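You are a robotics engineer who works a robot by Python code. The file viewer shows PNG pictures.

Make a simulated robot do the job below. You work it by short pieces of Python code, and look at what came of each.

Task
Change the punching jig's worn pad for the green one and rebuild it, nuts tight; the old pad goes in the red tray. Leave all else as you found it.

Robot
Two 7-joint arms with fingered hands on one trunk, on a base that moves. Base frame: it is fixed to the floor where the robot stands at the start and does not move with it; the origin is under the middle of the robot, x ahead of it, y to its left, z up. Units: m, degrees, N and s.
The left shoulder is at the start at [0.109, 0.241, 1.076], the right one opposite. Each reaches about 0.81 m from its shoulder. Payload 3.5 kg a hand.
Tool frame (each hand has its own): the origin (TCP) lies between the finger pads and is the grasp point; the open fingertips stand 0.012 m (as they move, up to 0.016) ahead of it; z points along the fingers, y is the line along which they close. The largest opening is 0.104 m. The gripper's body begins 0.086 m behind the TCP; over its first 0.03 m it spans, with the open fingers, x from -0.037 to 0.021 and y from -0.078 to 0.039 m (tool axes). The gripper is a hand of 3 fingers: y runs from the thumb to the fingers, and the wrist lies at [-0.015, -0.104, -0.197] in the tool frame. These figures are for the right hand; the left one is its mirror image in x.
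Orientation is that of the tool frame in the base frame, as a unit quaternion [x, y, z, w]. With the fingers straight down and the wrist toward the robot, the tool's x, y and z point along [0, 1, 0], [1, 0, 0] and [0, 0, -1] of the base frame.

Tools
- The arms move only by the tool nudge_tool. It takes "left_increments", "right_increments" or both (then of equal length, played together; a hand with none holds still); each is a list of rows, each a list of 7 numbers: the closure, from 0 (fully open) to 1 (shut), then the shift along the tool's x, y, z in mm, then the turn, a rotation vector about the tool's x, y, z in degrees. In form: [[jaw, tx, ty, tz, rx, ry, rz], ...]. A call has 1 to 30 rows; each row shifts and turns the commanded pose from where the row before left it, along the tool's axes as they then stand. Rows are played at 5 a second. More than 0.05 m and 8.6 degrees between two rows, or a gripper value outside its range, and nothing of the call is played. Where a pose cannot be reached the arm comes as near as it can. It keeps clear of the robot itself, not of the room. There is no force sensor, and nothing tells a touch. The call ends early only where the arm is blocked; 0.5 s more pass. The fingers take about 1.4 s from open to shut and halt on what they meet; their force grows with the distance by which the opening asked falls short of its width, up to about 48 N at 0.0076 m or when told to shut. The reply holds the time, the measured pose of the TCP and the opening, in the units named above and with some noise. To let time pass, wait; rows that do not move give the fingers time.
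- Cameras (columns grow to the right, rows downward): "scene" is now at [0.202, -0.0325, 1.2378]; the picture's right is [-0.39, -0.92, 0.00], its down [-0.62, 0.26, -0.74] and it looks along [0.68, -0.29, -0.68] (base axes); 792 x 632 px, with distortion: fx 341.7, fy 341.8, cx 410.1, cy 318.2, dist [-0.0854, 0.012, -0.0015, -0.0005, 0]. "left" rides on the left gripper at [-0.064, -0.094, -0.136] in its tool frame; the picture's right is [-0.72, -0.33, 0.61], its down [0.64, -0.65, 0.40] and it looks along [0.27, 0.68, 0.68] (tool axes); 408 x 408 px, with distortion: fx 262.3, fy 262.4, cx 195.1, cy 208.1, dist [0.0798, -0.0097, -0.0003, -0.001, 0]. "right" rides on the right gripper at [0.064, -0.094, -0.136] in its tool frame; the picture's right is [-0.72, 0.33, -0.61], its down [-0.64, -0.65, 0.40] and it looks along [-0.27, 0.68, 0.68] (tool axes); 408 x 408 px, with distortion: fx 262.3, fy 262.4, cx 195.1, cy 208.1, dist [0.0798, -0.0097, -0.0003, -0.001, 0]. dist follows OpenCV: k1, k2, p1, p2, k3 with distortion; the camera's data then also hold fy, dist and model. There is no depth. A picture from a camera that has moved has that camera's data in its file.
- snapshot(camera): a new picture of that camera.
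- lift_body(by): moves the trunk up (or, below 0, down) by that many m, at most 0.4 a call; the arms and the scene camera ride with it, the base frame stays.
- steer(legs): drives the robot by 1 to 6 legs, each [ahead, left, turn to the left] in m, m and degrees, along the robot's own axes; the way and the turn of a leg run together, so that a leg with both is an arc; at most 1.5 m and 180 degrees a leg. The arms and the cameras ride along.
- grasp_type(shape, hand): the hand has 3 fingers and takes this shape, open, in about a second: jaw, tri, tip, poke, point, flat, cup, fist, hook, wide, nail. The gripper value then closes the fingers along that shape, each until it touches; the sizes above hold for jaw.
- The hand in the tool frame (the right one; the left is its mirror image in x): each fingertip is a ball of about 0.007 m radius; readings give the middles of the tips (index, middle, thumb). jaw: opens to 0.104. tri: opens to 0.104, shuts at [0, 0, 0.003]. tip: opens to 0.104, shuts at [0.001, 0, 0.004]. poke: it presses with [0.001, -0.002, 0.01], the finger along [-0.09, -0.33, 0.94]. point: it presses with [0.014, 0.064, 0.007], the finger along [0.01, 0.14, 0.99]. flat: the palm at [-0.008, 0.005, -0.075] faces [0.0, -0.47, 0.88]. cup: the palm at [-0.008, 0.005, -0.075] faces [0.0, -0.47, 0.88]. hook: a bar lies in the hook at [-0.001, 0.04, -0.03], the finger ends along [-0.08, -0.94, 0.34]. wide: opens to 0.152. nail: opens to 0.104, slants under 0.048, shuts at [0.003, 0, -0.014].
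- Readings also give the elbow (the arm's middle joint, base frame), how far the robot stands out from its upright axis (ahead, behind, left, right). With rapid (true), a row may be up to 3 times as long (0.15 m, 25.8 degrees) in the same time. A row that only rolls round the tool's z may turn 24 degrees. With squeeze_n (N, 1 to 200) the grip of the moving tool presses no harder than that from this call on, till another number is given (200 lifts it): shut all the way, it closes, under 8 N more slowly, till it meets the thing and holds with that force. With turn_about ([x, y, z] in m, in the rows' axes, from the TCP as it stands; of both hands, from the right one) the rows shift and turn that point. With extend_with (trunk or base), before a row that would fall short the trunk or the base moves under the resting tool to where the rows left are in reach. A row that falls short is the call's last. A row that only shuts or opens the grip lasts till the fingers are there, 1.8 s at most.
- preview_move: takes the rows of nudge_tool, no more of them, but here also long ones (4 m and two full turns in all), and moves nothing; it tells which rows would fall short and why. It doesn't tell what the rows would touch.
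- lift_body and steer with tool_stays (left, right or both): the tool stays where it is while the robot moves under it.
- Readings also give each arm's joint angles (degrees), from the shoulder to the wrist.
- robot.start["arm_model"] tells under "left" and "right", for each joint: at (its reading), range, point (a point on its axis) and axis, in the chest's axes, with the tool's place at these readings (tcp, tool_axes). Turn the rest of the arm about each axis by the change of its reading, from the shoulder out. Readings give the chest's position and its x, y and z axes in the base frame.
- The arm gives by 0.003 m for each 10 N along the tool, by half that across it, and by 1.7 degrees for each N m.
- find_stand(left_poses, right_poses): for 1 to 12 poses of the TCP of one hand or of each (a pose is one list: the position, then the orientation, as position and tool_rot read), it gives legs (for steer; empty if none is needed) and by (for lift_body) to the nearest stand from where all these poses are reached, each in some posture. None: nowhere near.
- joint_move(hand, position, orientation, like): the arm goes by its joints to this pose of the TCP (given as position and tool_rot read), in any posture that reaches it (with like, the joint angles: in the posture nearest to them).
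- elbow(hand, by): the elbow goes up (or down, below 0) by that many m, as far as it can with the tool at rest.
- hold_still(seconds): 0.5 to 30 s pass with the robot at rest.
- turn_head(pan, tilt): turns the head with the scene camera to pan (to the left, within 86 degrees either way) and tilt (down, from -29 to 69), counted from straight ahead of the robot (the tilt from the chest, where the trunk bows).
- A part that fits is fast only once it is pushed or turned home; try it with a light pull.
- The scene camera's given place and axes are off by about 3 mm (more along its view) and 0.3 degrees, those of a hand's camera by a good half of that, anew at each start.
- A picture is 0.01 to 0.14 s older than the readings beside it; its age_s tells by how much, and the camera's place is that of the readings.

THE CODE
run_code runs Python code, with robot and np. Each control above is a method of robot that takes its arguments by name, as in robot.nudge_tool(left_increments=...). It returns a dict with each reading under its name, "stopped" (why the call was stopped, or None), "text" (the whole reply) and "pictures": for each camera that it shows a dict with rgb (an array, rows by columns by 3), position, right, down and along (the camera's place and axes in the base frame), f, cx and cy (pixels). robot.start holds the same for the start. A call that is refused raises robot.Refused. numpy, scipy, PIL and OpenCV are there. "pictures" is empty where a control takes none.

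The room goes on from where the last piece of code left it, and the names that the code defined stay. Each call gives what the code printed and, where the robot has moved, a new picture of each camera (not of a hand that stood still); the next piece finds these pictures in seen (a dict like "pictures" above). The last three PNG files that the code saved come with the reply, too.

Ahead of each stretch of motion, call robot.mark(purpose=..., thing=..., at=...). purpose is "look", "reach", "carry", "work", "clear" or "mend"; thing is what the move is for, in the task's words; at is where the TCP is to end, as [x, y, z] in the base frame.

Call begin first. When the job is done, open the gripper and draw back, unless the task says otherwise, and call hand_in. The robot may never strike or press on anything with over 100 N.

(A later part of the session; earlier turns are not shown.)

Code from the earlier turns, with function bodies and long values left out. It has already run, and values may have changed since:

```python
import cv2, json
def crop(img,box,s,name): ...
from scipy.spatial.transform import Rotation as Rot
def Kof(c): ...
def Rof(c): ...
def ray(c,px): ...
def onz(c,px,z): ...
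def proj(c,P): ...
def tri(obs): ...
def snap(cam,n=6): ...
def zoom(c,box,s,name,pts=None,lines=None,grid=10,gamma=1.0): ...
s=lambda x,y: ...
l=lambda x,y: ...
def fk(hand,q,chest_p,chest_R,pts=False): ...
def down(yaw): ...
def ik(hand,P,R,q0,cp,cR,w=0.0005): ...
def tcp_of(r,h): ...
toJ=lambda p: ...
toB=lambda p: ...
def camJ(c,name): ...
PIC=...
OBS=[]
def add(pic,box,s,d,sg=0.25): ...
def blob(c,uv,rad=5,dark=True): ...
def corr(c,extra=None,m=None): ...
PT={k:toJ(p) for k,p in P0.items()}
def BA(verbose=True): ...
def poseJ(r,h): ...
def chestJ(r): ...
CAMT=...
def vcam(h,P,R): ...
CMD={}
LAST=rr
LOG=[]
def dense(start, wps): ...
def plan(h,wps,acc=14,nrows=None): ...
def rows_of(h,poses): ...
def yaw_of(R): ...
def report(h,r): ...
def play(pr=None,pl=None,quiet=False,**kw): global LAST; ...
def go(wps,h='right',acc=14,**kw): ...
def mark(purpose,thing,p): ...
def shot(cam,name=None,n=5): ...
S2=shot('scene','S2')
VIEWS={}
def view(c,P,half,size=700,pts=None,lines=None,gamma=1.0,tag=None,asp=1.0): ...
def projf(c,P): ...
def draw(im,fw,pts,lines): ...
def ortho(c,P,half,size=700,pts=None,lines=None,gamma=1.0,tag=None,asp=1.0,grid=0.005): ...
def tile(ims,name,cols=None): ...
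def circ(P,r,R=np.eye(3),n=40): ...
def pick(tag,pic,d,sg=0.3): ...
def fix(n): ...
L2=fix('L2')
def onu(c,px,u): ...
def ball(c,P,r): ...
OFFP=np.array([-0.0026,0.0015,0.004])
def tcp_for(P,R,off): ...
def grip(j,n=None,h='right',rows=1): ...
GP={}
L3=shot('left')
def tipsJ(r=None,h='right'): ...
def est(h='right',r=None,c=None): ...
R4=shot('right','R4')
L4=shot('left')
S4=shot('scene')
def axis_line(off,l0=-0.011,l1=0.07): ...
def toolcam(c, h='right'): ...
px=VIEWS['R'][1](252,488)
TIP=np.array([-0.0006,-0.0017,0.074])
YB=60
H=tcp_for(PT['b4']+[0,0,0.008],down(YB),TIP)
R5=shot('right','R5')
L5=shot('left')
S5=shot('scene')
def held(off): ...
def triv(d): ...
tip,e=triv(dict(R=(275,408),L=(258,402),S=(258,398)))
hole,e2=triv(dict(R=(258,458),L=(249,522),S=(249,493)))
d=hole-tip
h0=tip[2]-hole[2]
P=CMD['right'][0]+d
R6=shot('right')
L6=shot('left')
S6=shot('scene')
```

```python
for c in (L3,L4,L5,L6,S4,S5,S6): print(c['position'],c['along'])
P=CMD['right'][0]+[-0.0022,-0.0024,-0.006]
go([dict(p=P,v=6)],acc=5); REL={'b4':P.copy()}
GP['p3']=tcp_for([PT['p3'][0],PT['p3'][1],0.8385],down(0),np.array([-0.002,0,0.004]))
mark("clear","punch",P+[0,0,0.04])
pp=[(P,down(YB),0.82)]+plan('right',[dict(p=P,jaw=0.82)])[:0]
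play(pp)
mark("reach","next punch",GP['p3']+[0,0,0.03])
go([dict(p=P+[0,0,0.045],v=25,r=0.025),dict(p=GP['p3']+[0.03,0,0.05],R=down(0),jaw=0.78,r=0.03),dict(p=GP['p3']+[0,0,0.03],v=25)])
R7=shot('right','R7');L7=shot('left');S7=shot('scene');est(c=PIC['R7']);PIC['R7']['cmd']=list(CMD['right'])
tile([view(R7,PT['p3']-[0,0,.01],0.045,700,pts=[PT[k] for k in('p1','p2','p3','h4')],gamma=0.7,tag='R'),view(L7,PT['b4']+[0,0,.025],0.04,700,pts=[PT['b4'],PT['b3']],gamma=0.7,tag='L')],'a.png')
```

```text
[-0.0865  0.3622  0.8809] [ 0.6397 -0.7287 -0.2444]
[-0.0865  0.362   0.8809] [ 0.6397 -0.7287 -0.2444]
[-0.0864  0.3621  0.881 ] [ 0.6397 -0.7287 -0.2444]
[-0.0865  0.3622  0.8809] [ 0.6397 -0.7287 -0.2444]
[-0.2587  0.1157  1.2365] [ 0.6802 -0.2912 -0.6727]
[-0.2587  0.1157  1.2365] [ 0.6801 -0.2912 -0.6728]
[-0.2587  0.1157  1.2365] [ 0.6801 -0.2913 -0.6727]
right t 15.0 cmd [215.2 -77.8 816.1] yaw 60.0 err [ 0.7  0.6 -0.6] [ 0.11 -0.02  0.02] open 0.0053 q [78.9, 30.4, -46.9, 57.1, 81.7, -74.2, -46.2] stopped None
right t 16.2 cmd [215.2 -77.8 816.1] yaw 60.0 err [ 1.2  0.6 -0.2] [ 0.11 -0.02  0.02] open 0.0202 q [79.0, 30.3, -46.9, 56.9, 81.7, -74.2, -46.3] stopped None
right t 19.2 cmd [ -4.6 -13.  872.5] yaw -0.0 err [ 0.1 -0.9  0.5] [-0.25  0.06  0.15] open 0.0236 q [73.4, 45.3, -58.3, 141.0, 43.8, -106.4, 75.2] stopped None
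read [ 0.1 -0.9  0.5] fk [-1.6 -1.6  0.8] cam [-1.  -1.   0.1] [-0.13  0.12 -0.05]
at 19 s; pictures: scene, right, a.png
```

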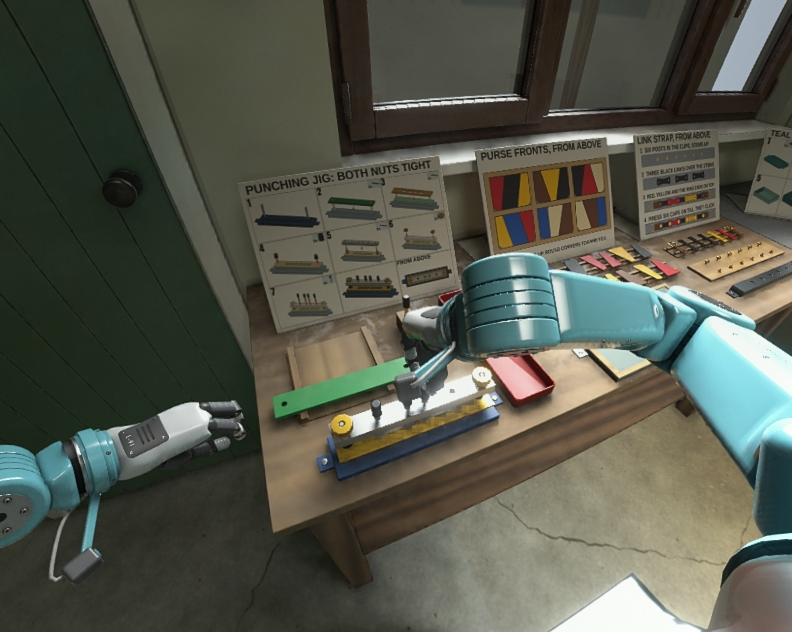

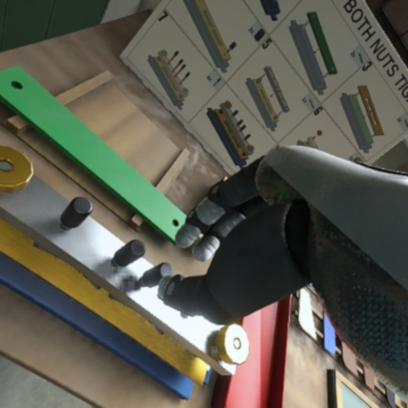

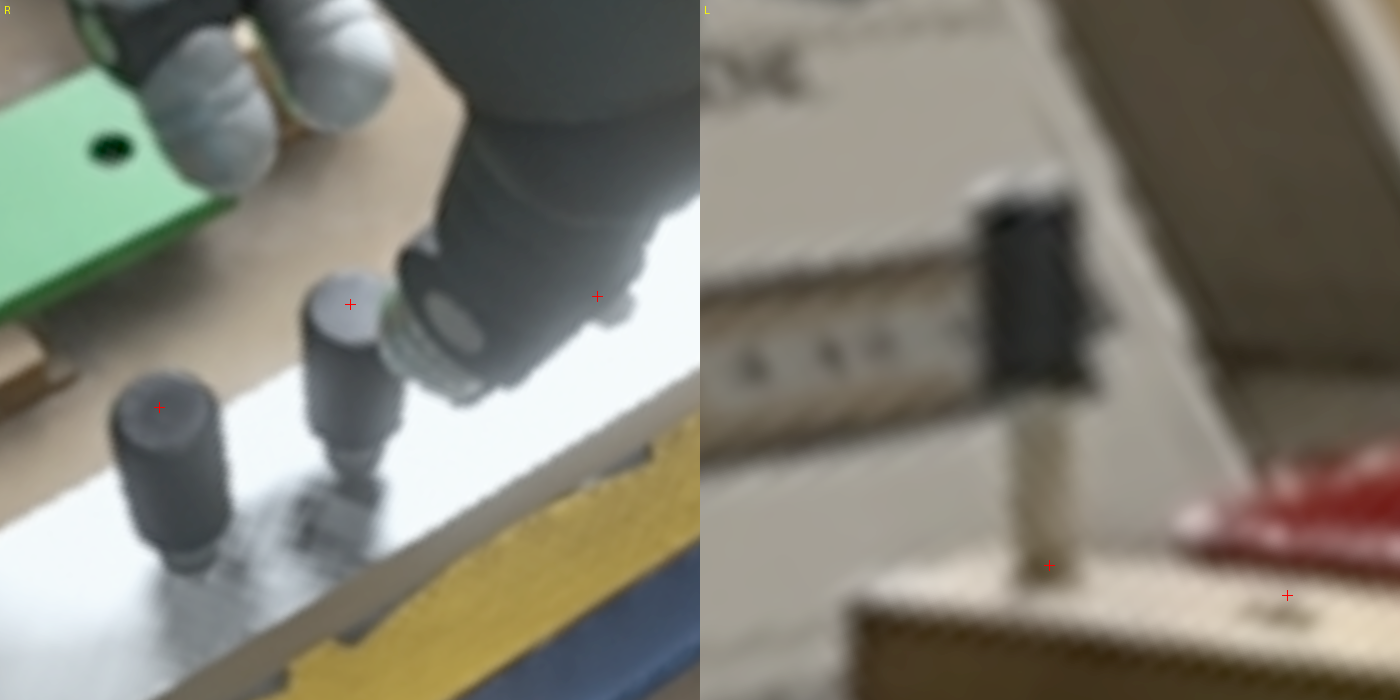

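```python
for h,c,r_ in LOG:
    if h=='right': print(r_['t'],r_['chest position'],r_['chest axes'][0],r_['left_position'],r_['left_tool_rot'],r_['left_joint angles'],r_['robot x, y, heading'])
print(L7['position'],L7['along'],S7['position'],S7['along'])
L7b=shot('left');R7b=shot('right');S7b=shot('scene')
print(L7b['position'],L7b['along'],R7b['position'],R7['position'])
def shift(a,b,box):
    A=cv2.cvtColor(a['rgb'],cv2.COLOR_RGB2GRAY).astype(np.float32)[box[1]:box[3],box[0]:box[2]];B=cv2.cvtColor(b['rgb'],cv2.COLOR_RGB2GRAY).astype(np.float32)[box[1]:box[3],box[0]:box[2]]
    A=(A-A.mean())/A.std();B=(B-B.mean())/B.std()
    w=np.eye(2,3,dtype=np.float32);cc,w=cv2.findTransformECC(A,B,w,cv2.MOTION_TRANSLATION,(3,100,1e-6),None,1);return w[:,2].round(2),round(cc,3)
for n,c in dict(L3=L3,L4=L4,L5=L5,L6=L6,L7=L7,L7b=L7b).items(): print(n,shift(L2,c,(270,100,350,200)),(projf(c,PT['scrL'])-projf(L3,PT['scrL'])).round(2))
for n,c in dict(S4=S4,S5=S5,S6=S6,S7=S7,S7b=S7b).items(): print(n,shift(S2,c,(260,380,360,490)),(projf(c,PT['scrL'])-projf(S2,PT['scrL'])).round(2))
print(shift(R7,R7b,(0,60,150,300)))
```

```text
5.6 [0.3126, 0.0013, 1.0818] [0.949, -0.1942, -0.2482] [0.7395, 0.0206, 0.8164] [0.967, 0.044, 0.145, 0.204] [61.5, 58.5, -65.0, 120.5, 74.4, -26.8, -27.3] [0.2266, 0.0181, -11.6]
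6.7 [0.3126, 0.0014, 1.0819] [0.949, -0.1942, -0.2482] [0.7395, 0.0208, 0.8164] [0.967, 0.045, 0.146, 0.204] [61.5, 58.6, -65.0, 120.5, 74.4, -26.8, -27.3] [0.2266, 0.0181, -11.6]
7.8 [0.3127, 0.0013, 1.0818] [0.949, -0.1942, -0.2483] [0.7395, 0.0207, 0.8163] [0.967, 0.045, 0.146, 0.204] [61.5, 58.6, -65.0, 120.5, 74.4, -26.8, -27.3] [0.2266, 0.0181, -11.6]
9.5 [0.3125, 0.0013, 1.082] [0.9491, -0.1942, -0.248] [0.7394, 0.0207, 0.8164] [0.967, 0.045, 0.146, 0.204] [61.5, 58.5, -65.1, 120.4, 74.4, -26.8, -27.3] [0.2266, 0.0181, -11.6]
12.4 [0.3125, 0.0013, 1.082] [0.9491, -0.1942, -0.248] [0.7395, 0.0206, 0.8164] [0.967, 0.045, 0.146, 0.204] [61.5, 58.5, -65.1, 120.4, 74.4, -26.8, -27.3] [0.2266, 0.0181, -11.6]
13.9 [0.3125, 0.0013, 1.082] [0.9491, -0.1942, -0.248] [0.7395, 0.0207, 0.8164] [0.967, 0.045, 0.146, 0.204] [61.5, 58.5, -65.1, 120.4, 74.4, -26.8, -27.3] [0.2266, 0.0181, -11.6]
15.0 [0.3125, 0.0013, 1.082] [0.9491, -0.1942, -0.248] [0.7394, 0.0207, 0.8164] [0.967, 0.045, 0.146, 0.205] [61.5, 58.5, -65.1, 120.4, 74.5, -26.8, -27.3] [0.2266, 0.0181, -11.6]
16.2 [0.3125, 0.0014, 1.082] [0.9491, -0.1942, -0.248] [0.7395, 0.0207, 0.8164] [0.967, 0.045, 0.146, 0.205] [61.5, 58.5, -65.1, 120.4, 74.4, -26.8, -27.3] [0.2266, 0.0181, -11.6]
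19.2 [0.3122, 0.0018, 1.0818] [0.9489, -0.1941, -0.2489] [0.7397, 0.0208, 0.8161] [0.967, 0.041, 0.144, 0.205] [61.9, 58.6, -65.2, 120.2, 76.1, -26.8, -28.9] [0.2266, 0.0181, -11.6]
[-0.0842  0.3638  0.8784] [ 0.6329 -0.7346 -0.2444] [-0.2583  0.1157  1.2357] [ 0.6802 -0.2912 -0.6727]
[-0.0842  0.3638  0.8784] [ 0.6329 -0.7346 -0.2444] [-0.0985  0.05    1.0093] [-0.0985  0.05    1.0093]
L3 (array([-0.12, -0.08], dtype=float32), 0.998) [[0. 0.]]
L4 (array([-0.14,  0.03], dtype=float32), 0.999) [[-0.05  0.13]]
L5 (array([-0.1 ,  0.15], dtype=float32), 0.995) [[0.14 0.09]]
L6 (array([-0.23,  0.08], dtype=float32), 0.993) [[ 0.01 -0.01]]
L7 (array([-1.16,  0.34], dtype=float32), 0.994) [[-2.04 -2.05]]
L7b (array([-1.17,  0.35], dtype=float32), 0.994) [[-2.04 -2.05]]
S4 (array([-0.02,  0.01], dtype=float32), 0.999) [[-0.68 -0.18]]
S5 (array([-0.06,  0.05], dtype=float32), 0.991) [[-0.68 -0.2 ]]
S6 (array([-0.03,  0.04], dtype=float32), 0.993) [[-0.7  -0.18]]
S7 (array([-0.07, -0.04], dtype=float32), 0.998) [[-0.72 -0.16]]
S7b (array([-0.07, -0.04], dtype=float32), 0.998) [[-0.72 -0.16]]
(array([ 0., -0.], dtype=float32), 1.0)
at 19 s; pictures: none, as the robot has not moved
```

```python
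pick('R','R7',dict(p2=(163,410),p3=(355,308)),0.3)
for k in('gL','gR'): OBS.append((k,'R7',blob(R7,projf(R7,PT[k])[0],6 if k=='gL' else 5),0.2))
GP['p3']=GP['p3']+[-0.0002,-0.0003,0]
mark("reach","punch",GP['p3'])
go([dict(p=GP['p3'],jaw=0.78,v=15)])
grip(1.0,12)
R8=shot('right','R8');PIC['R8']['cmd']=list(CMD['right'])
mark("carry","punch",GP['p3']+[0,0,0.055])
H=tcp_for(PT['b3']+[0,0,0.008],down(YB),np.array([-0.002,-0.0015,0.068]))
go([dict(p=GP['p3']+[0,0,0.066],v=18,r=0.012),dict(p=H+[-0.015,0,0.035],R=down(YB),r=0.035),dict(p=H,v=20)],acc=12)
def look3(P,half=0.03,pts=None,lines=None,name='a.png',size=500,asp=1.6,gamma=0.7,save=None):
    global Rc,Lc,Sc
    Rc=shot('right',save);Lc=shot('left');Sc=shot('scene')
    if save: PIC[save]['cmd']=list(CMD['right'])
    tile([view(c,P,half,size,asp=asp,pts=pts,lines=lines,gamma=gamma,tag=t) for c,t in((Rc,'R'),(Lc,'L'),(Sc,'S'))],name)
    print(LAST['right_fingertips'])
look3(PT['b3']+[0,0,.015],pts=[PT['b3'],PT['b2']],save='R9');est(c=PIC['R9'])
```

```text
right t 20.3 cmd [ -4.8 -13.3 842.5] yaw -0.0 err [ 0.2 -1.5 -0.2] [-0.25  0.06  0.15] open 0.0236 q [69.3, 46.2, -61.3, 140.3, 37.9, -102.6, 74.8] stopped None
right t 21.6 cmd [ -4.8 -13.3 842.5] yaw -0.0 err [ 0.1 -1.4  0. ] [-0.25  0.06  0.15] open 0.0085 q [69.3, 46.2, -61.3, 140.3, 37.9, -102.6, 74.9] stopped None
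tips [[0.0055, 0.0102, 0.0035], [-0.0109, 0.0097, 0.0035], [-0.0005, -0.0133, 0.0029]]
right t 25.3 cmd [184.1 -76.3 852.6] yaw 60.0 err [ 0.9 -0.4  0.2] [-0.09  0.13 -0.09] open 0.007 q [82.3, 39.7, -55.2, 72.4, 88.5, -72.8, -35.9] stopped None
[[0.0055, 0.0093, 0.0038], [-0.0107, 0.0089, 0.0035], [-0.0001, -0.011, 0.0011]]
read [ 0.9 -0.4  0.2] fk [-0.5 -0.9  0.4] cam [-0.9  0.1  0.1] [ 0.    0.14 -0.03]
at 25 s; pictures: scene, right, a.png
```

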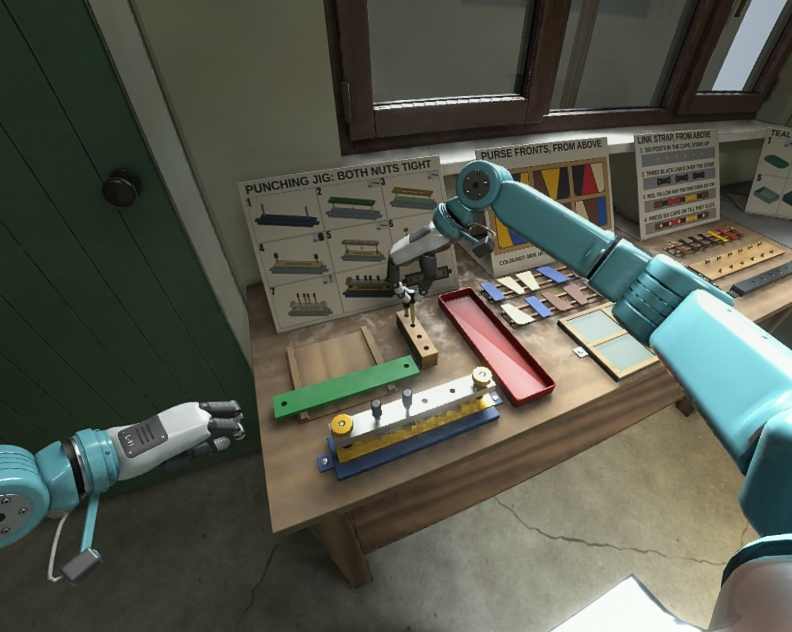

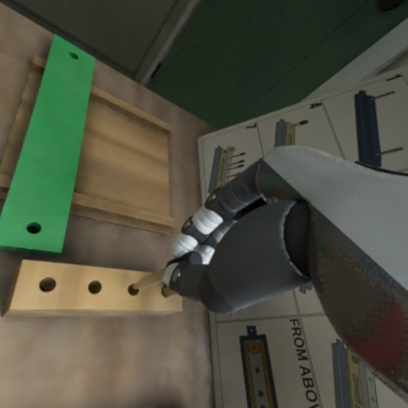

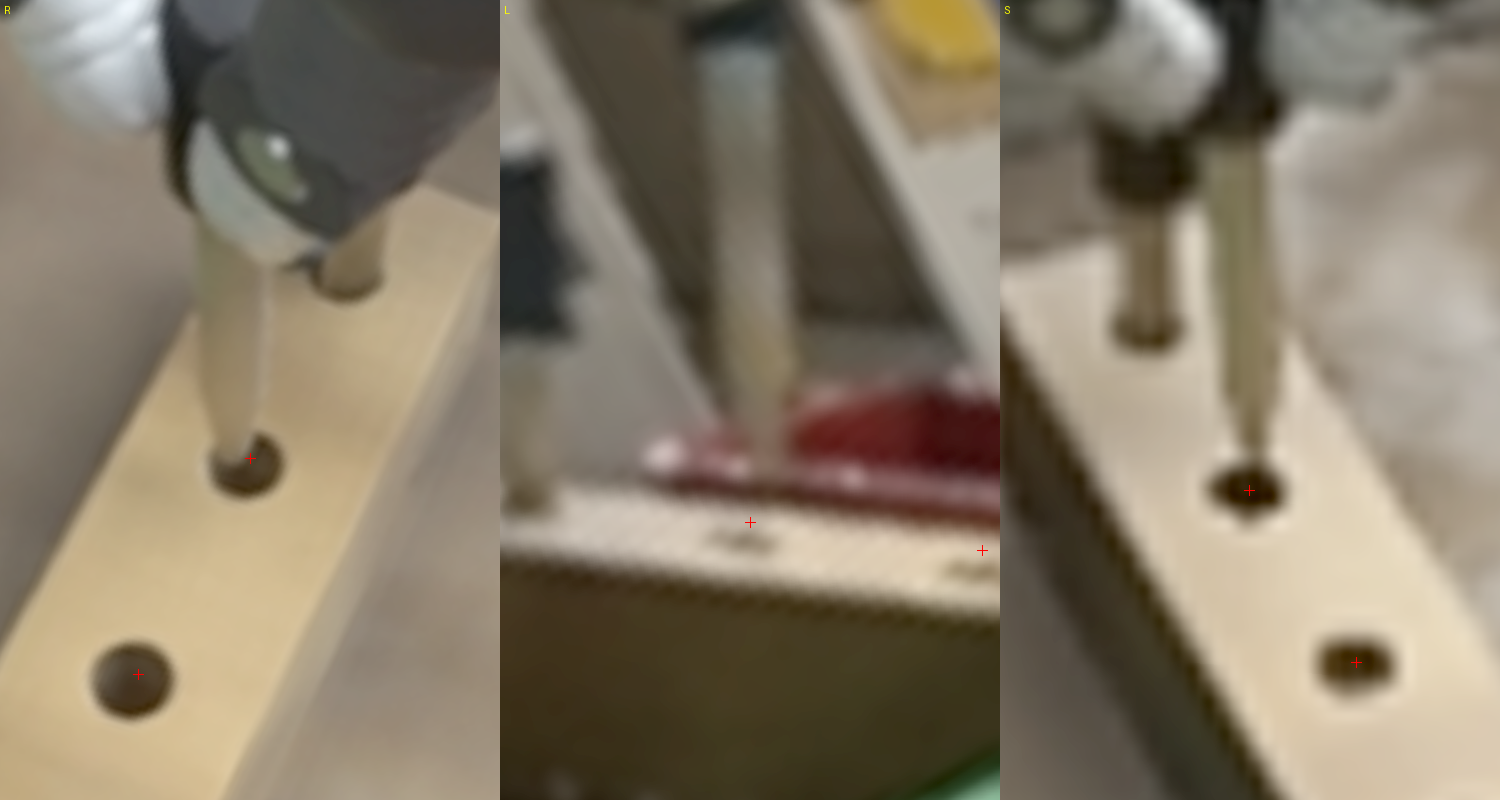

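```python
def lateral(d,holed):
    # horizontal offset from sideways pixel offsets in upright views
    A=[];b=[]
    for t,xy in d.items():
        c,f=VIEWS[t];o,r1=ray(c,f(*xy));_,r2=ray(c,f(*holed[t]));D=np.hypot(*(HOLEP-o)[:2])
        a1=np.arctan2(r1[1],r1[0]);a2=np.arctan2(r2[1],r2[0]);w={'R':1,'L':0.6,'S':0.5}[t]
        A.append(w*np.array([-np.sin(a2),np.cos(a2)]));b.append(w*D*np.tan(a1-a2))
    x,res,_,_=np.linalg.lstsq(np.array(A),np.array(b),rcond=None);return np.r_[x,0]
def insert(Ph,tipd,holed,topd,depth,v=9):
    global HOLEP; HOLEP=Ph
    tip,e=triv(tipd);hole,e2=triv(holed);dt=lateral(tipd,holed);dh=lateral(topd,holed);h0=tip[2]-hole[2]
    print('tip',(dt*1e3).round(1),((tip-hole)*1e3).round(1),'head',(dh*1e3).round(1),'tip in tool',(CMD['right'][1].T@(Ph+dt+[0,0,h0]-CMD['right'][0])*1e3).round(1))
    P=CMD['right'][0]
    go([dict(p=P-dt-[0,0,h0-0.003],v=v,r=0.002),dict(p=P-dt-[0,0,h0+0.008],v=v,r=0.005),dict(p=P-dh-[0,0,h0+depth],v=v)],acc=6)
insert(PT['b3'],dict(R=(232,455),L=(264,475),S=(254,462)),dict(R=(246,464),L=(243,540),S=(248,492)),dict(R=(234,210),L=(240,55),S=(237,145)),0.028)
REL['b3']=CMD['right'][0].copy()
look3(PT['b3']+[0,0,.015],pts=[PT['b3'],PT['b2']])
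```

```text
tip [-3.2  0.5  0. ] [-3.4  0.5  8.2] head [-0.2  1.2  0. ] tip in tool [ 1.  -2.7 67.8]
right t 26.8 cmd [184.3 -77.4 816.4] yaw 60.0 err [0.9 0.  0.2] [-0.09  0.13 -0.09] open 0.0061 q [79.4, 39.5, -57.1, 70.7, 88.7, -68.5, -38.8] stopped None
[[0.0055, 0.0074, 0.0039], [-0.0115, 0.0086, 0.004], [0.0005, -0.0108, 0.003]]
at 27 s; pictures: scene, right, a.png
```

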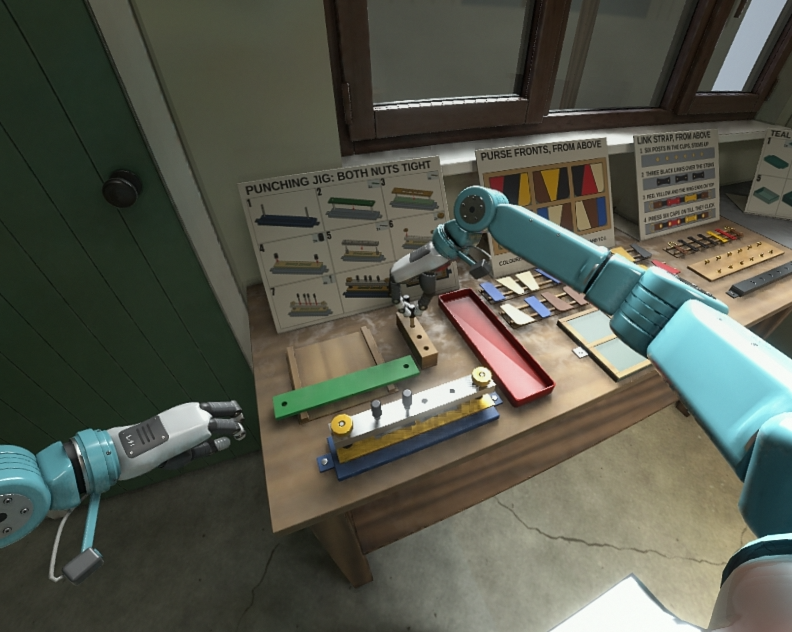

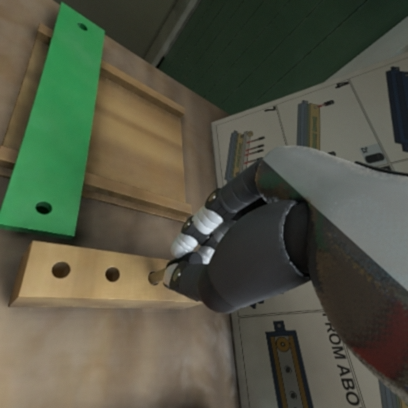

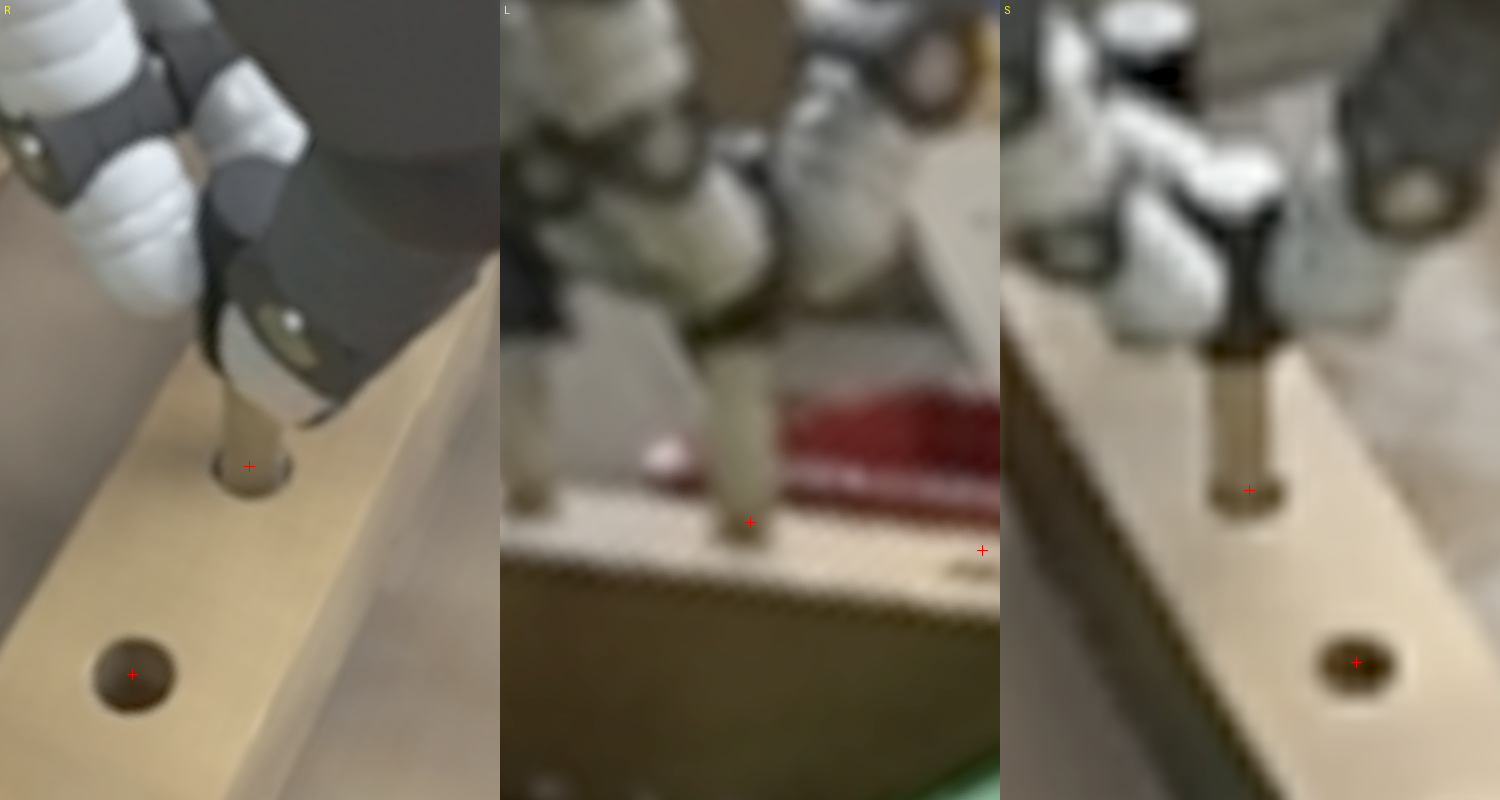

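```python
def punch_out(pk,bk):
    P=CMD['right'][0].copy()
    mark("clear","punch",P+[0,0,0.04]); play([(P,down(YB),0.82)],quiet=True)
    GP[pk]=GP['p3']+np.r_[(PT[pk]-PT['p3'])[:2],0]
    mark("reach","punch",GP[pk])
    go([dict(p=P+[0,0,0.05],v=25,r=0.025),dict(p=GP[pk]+[0,0,0.052],R=down(0),jaw=0.78,r=0.028),dict(p=GP[pk],v=18)])
    grip(1.0,12)
    shot('right','G'+pk);PIC['G'+pk]['cmd']=list(CMD['right'])
    assert LAST['right_opening']>0.004
    H=tcp_for(PT[bk]+[0,0,0.008],down(YB),np.array([-0.0005,-0.002,0.068]))
    mark("carry","punch",H-[0,0,0.036])
    go([dict(p=GP[pk]+[0,0,0.07],v=18,r=0.012),dict(p=H+[-0.012,0,0.045],R=down(YB),r=0.035),dict(p=H,v=20)],acc=12)
    look3(PT[bk]+[0,0,.015],pts=[PT[bk]],save='H'+bk)
punch_out('p2','b2')
```

```text
right t 31.3 cmd [ -4.2  13.7 842.5] yaw -0.0 err [-0.1  0.5  0.6] [ 0.07  0.09 -0.01] open 0.0222 q [79.0, 42.3, -72.1, 138.5, 39.7, -102.1, 83.1] stopped None
right t 32.4 cmd [ -4.2  13.7 842.5] yaw -0.0 err [ 0.2 -1.   0. ] [ 0.07  0.09 -0.01] open 0.0061 q [78.9, 42.4, -72.2, 138.5, 39.6, -102.0, 83.1] stopped None
tips [[0.0058, 0.0062, 0.0036], [-0.0116, 0.0086, 0.0034], [0.0001, -0.0118, 0.0035]]
right t 36.2 cmd [153.6 -76.2 852.7] yaw 60.0 err [ 1.3 -0.8 -0.7] [-0.23  0.04 -0.24] open 0.0052 q [84.9, 47.3, -64.3, 83.0, 93.3, -66.8, -30.5] stopped None
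[[0.0058, 0.0062, 0.0036], [-0.0116, 0.0086, 0.0034], [0.0001, -0.0116, 0.0016]]
at 36 s; pictures: scene, right, a.png
```

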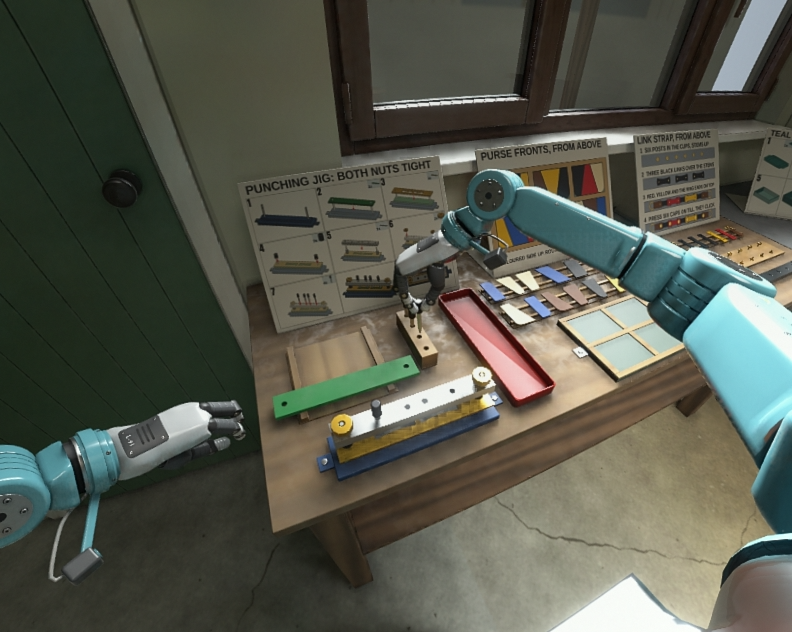

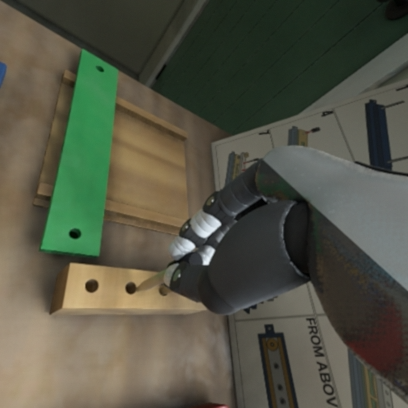

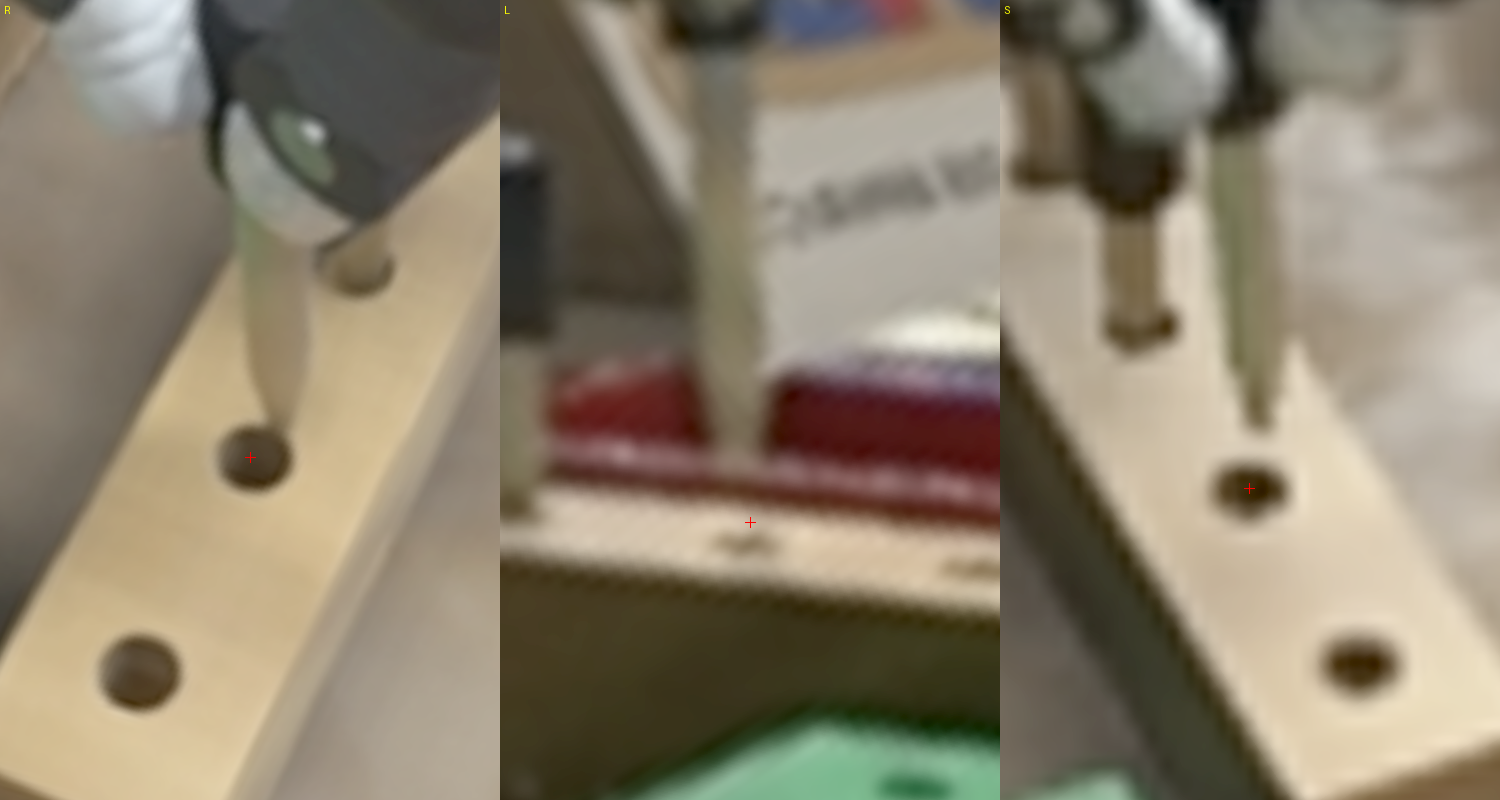

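```python
insert(PT['b2'],dict(R=(281,427),L=(238,470),S=(260,432)),dict(R=(255,458),L=(245,543),S=(250,491)),dict(R=(271,220),L=(222,55),S=(243,140)),0.028)
REL['b2']=CMD['right'][0].copy()
look3(PT['b2']+[0,0,.015],pts=[PT['b2']],size=350)
```

```text
tip [ 2.3 -2.4  0. ] [ 1.9 -2.4  8. ] head [ 3.1 -0.3  0. ] tip in tool [-3.7 -3.  68. ]
right t 37.8 cmd [150.5 -75.9 816.7] yaw 60.0 err [1.1 0.1 0.3] [-0.23  0.04 -0.24] open 0.0057 q [80.8, 47.3, -64.7, 83.0, 91.8, -63.1, -32.0] stopped None
[[0.0058, 0.0062, 0.0036], [-0.0116, 0.0086, 0.0034], [0.0001, -0.0116, 0.0016]]
at 38 s; pictures: scene, right, a.png
```

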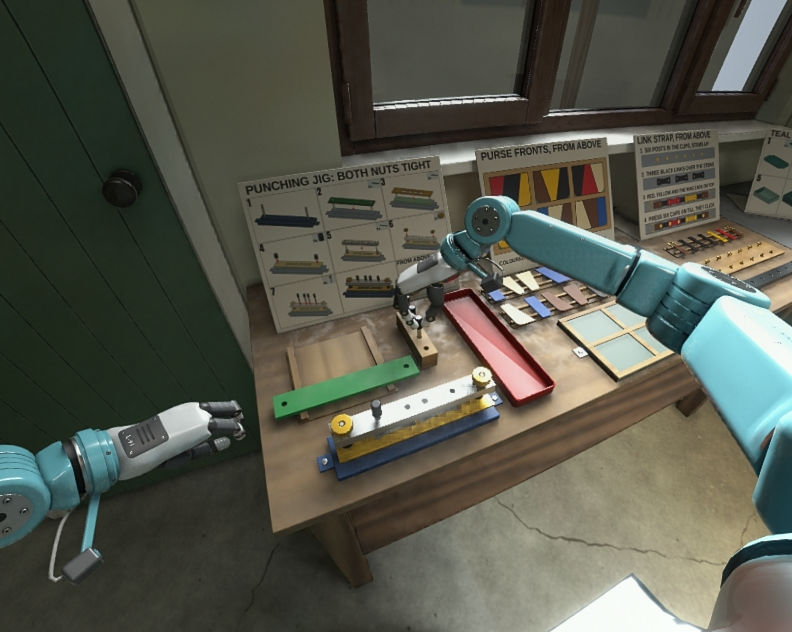

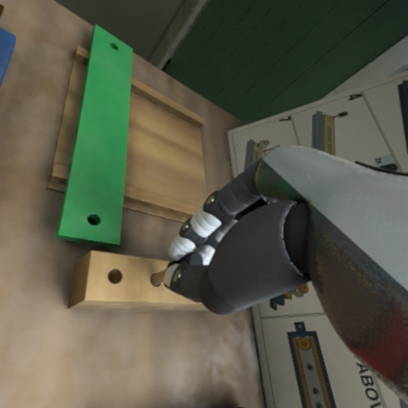

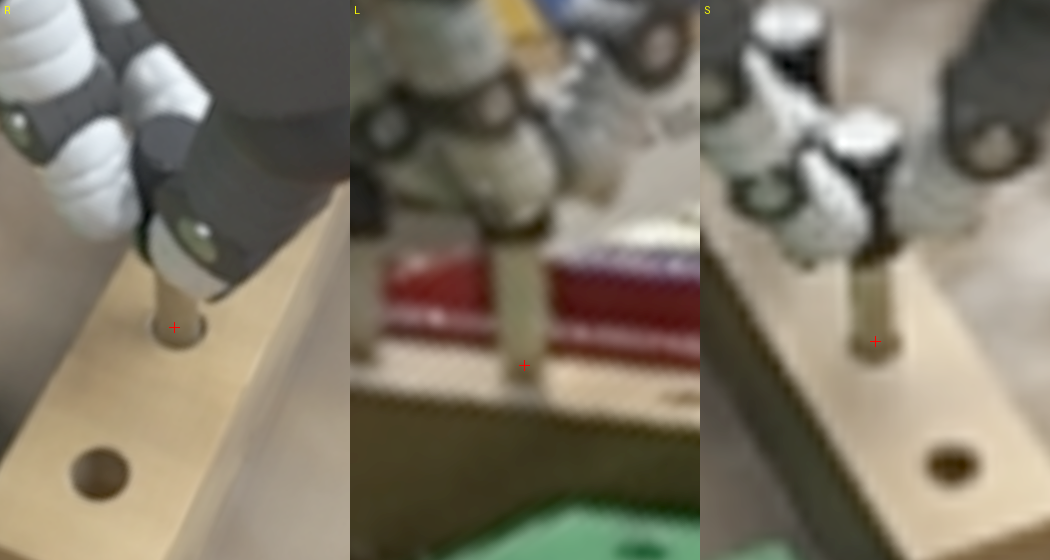

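```python
GP['p3']=GP['p3']+[0,-0.0007,0]
punch_out('p1','b1')
```

```text
right t 42.3 cmd [ -4.2  57.9 842.5] yaw -0.0 err [-0.7  0.4 -0.1] [-0.09  0.07  0.15] open 0.0232 q [89.9, 33.6, -83.6, 134.5, 42.9, -101.5, 93.1] stopped None
right t 43.5 cmd [ -4.2  57.9 842.5] yaw -0.0 err [-0.8  0.3 -0.1] [-0.09  0.07  0.15] open 0.0043 q [89.9, 33.7, -83.6, 134.5, 42.9, -101.5, 93.1] stopped None
tips [[0.0066, 0.0087, 0.0043], [-0.0109, 0.0084, 0.0042], [-0.0005, -0.011, 0.0024]]
right t 47.4 cmd [121.7 -76.  852.7] yaw 60.0 err [ 1.3 -0.5 -0.5] [-0.13 -0.09 -0.13] open 0.0048 q [87.5, 53.9, -70.7, 93.2, 95.5, -62.1, -25.9] stopped None
[[0.0077, 0.0094, 0.0038], [-0.0113, 0.0078, 0.0037], [-0.0005, -0.011, 0.0024]]
at 47 s; pictures: scene, right, a.png
```

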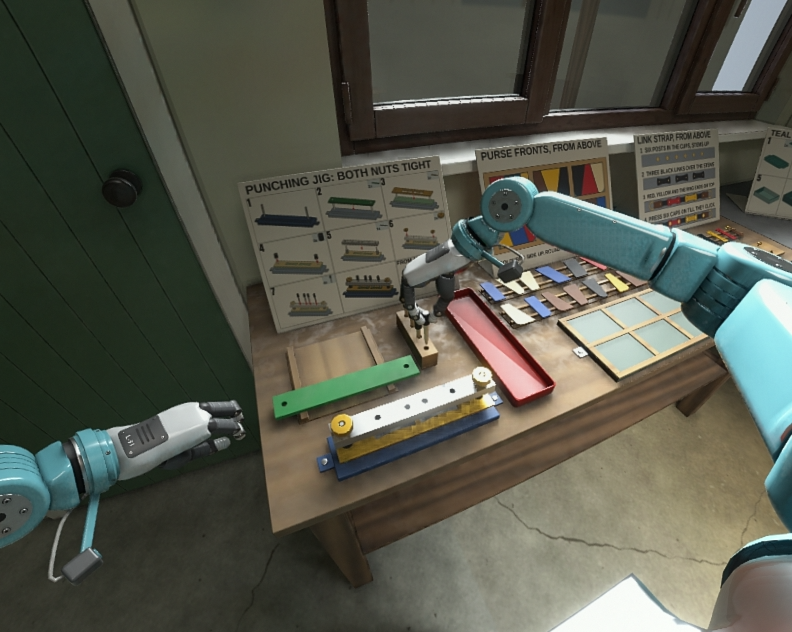

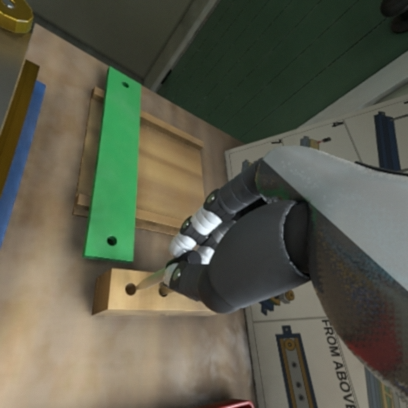

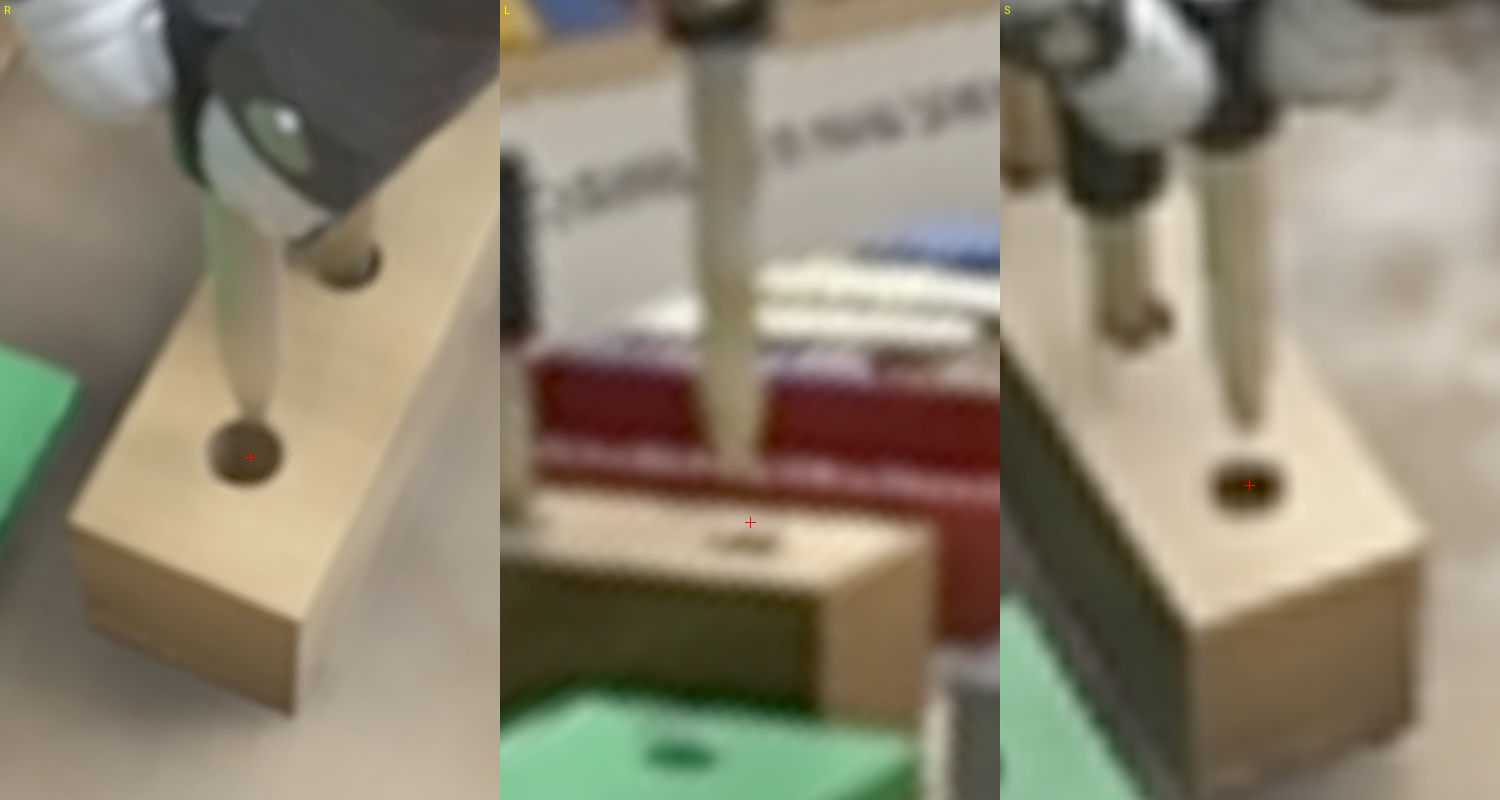

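```python
insert(PT['b1'],dict(R=(255,415),L=(237,478),S=(245,433)),dict(R=(246,453),L=(244,542),S=(246,488)),dict(R=(241,220),L=(220,55),S=(233,155)),0.028)
REL['b1']=CMD['right'][0].copy()
look3(PT['b1']+[0,0,.015],pts=[PT['b1']],size=350)
OFFN=np.array([-0.0022,0.0005,0.004])
for nm_,y0,y1 in(('studL',-30,180),('studR',10,190)):
    N=np.r_[PT[nm_][:2],0.8265]
    poses=[(CMD['right'][0]+[0,0,.06],CMD['right'][1],0.5),(tcp_for(N+[0,0,.05],down(y0),OFFN),down(y0),0.5)]+[(tcp_for(N,down(y),OFFN),down(y),0.5) for y in range(y0,y1+1,15)]
    print(nm_,robot.preview_move(right_increments=rows_of('right',poses))['text'])
```

```text
tip [ 1.3 -0.6  0. ] [ 1.5 -0.6  7.8] head [2.1 1.3 0. ] tip in tool [-1.9 -1.9 68.2]
right t 48.9 cmd [119.6 -77.3 816.8] yaw 60.0 err [0.  0.6 0.2] [-0.11  0.02  0.02] open 0.0048 q [84.8, 54.2, -73.4, 92.9, 94.8, -57.3, -27.7] stopped None
[[0.0077, 0.0094, 0.0038], [-0.0113, 0.0078, 0.0037], [-0.0005, -0.011, 0.0024]]
studL every row is in reach
right fingertips at the last pose, as now bent (base frame): [[0.653, -0.122, 0.826], [0.658, -0.104, 0.826], [0.674, -0.119, 0.827]]
studR every row is in reach
right fingertips at the last pose, as now bent (base frame): [[0.609, -0.334, 0.827], [0.61, -0.316, 0.827], [0.629, -0.328, 0.828]]
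at 49 s; pictures: scene, right, a.png
```

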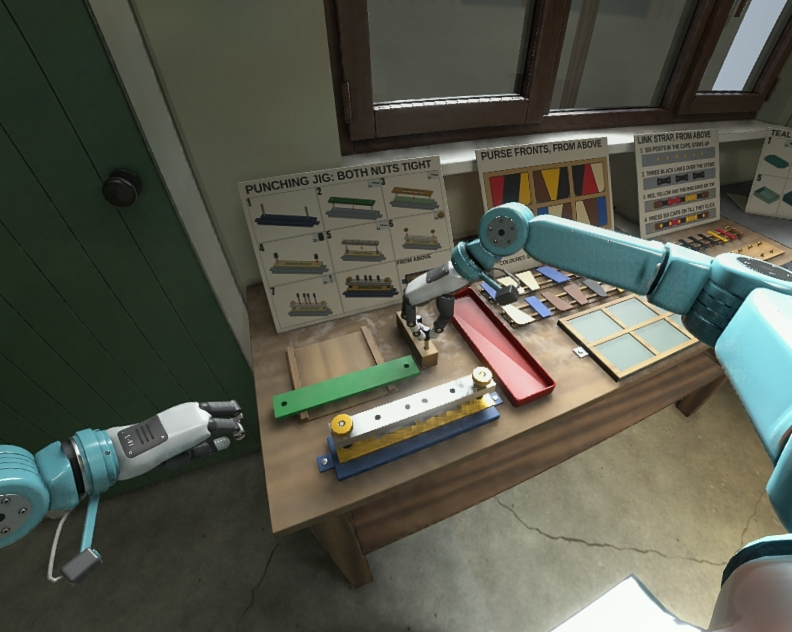

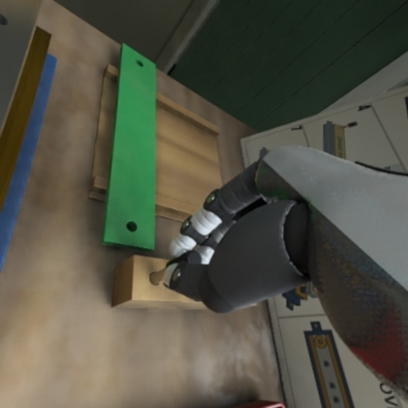

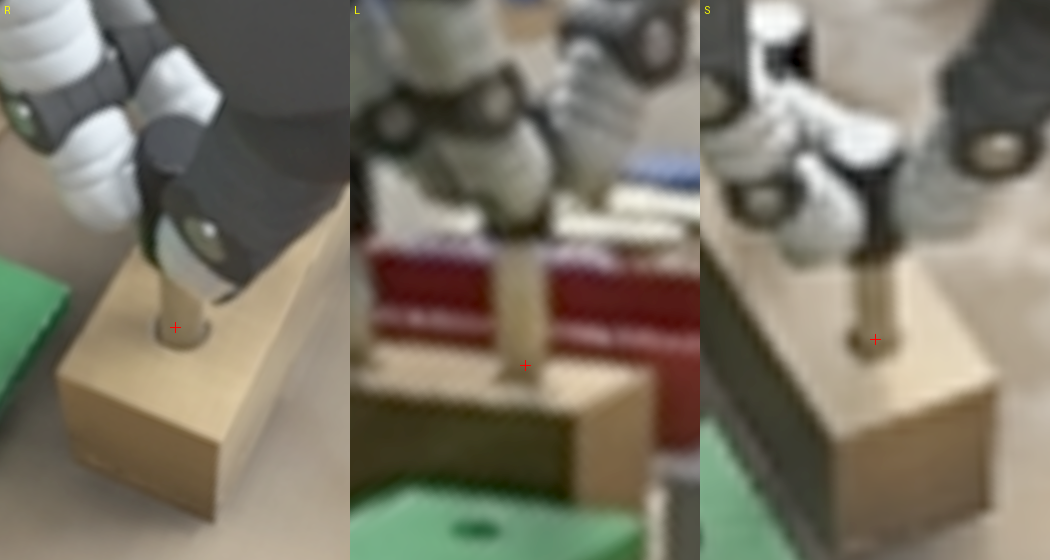

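```python
P=CMD['right'][0].copy()
mark("clear","punch",P+[0,0,0.04]); play([(P,down(YB),0.82)],quiet=True)
N=np.r_[PT['studL'][:2],0.8265]; Y0=-20; G=tcp_for(N,down(Y0),OFFN)
mark("reach","left nut",G)
go([dict(p=P+[0,0,0.05],v=25,r=0.025),dict(p=G+[0.01,-0.01,0.045],R=down(Y0),jaw=0.58,r=0.025),dict(p=G+[0,0,0.02],v=20)])
look3(N,half=0.035,lines=[circ(PT['studL'],0.015),circ(PT['studL'],0.003)],save='R10',asp=1.2);est(c=PIC['R10'])
```

```text
right t 53.8 cmd [ -3.  108.7 850.5] yaw -20.0 err [ 0.6  0.4 -0.6] [-0.01 -0.16 -0.09] open 0.0416 q [101.7, 15.5, -93.5, 122.3, 54.8, -109.5, 122.3] stopped None
[[0.0054, 0.0282, 0.0042], [-0.0119, 0.0278, 0.0044], [0.0003, -0.0289, 0.003]]
read [ 0.6  0.4 -0.6] fk [-0.3 -1.2 -0.4] cam [2.  1.2 1.1] [ 0.11  0.03 -0.13]
at 54 s; pictures: scene, right, a.png
```

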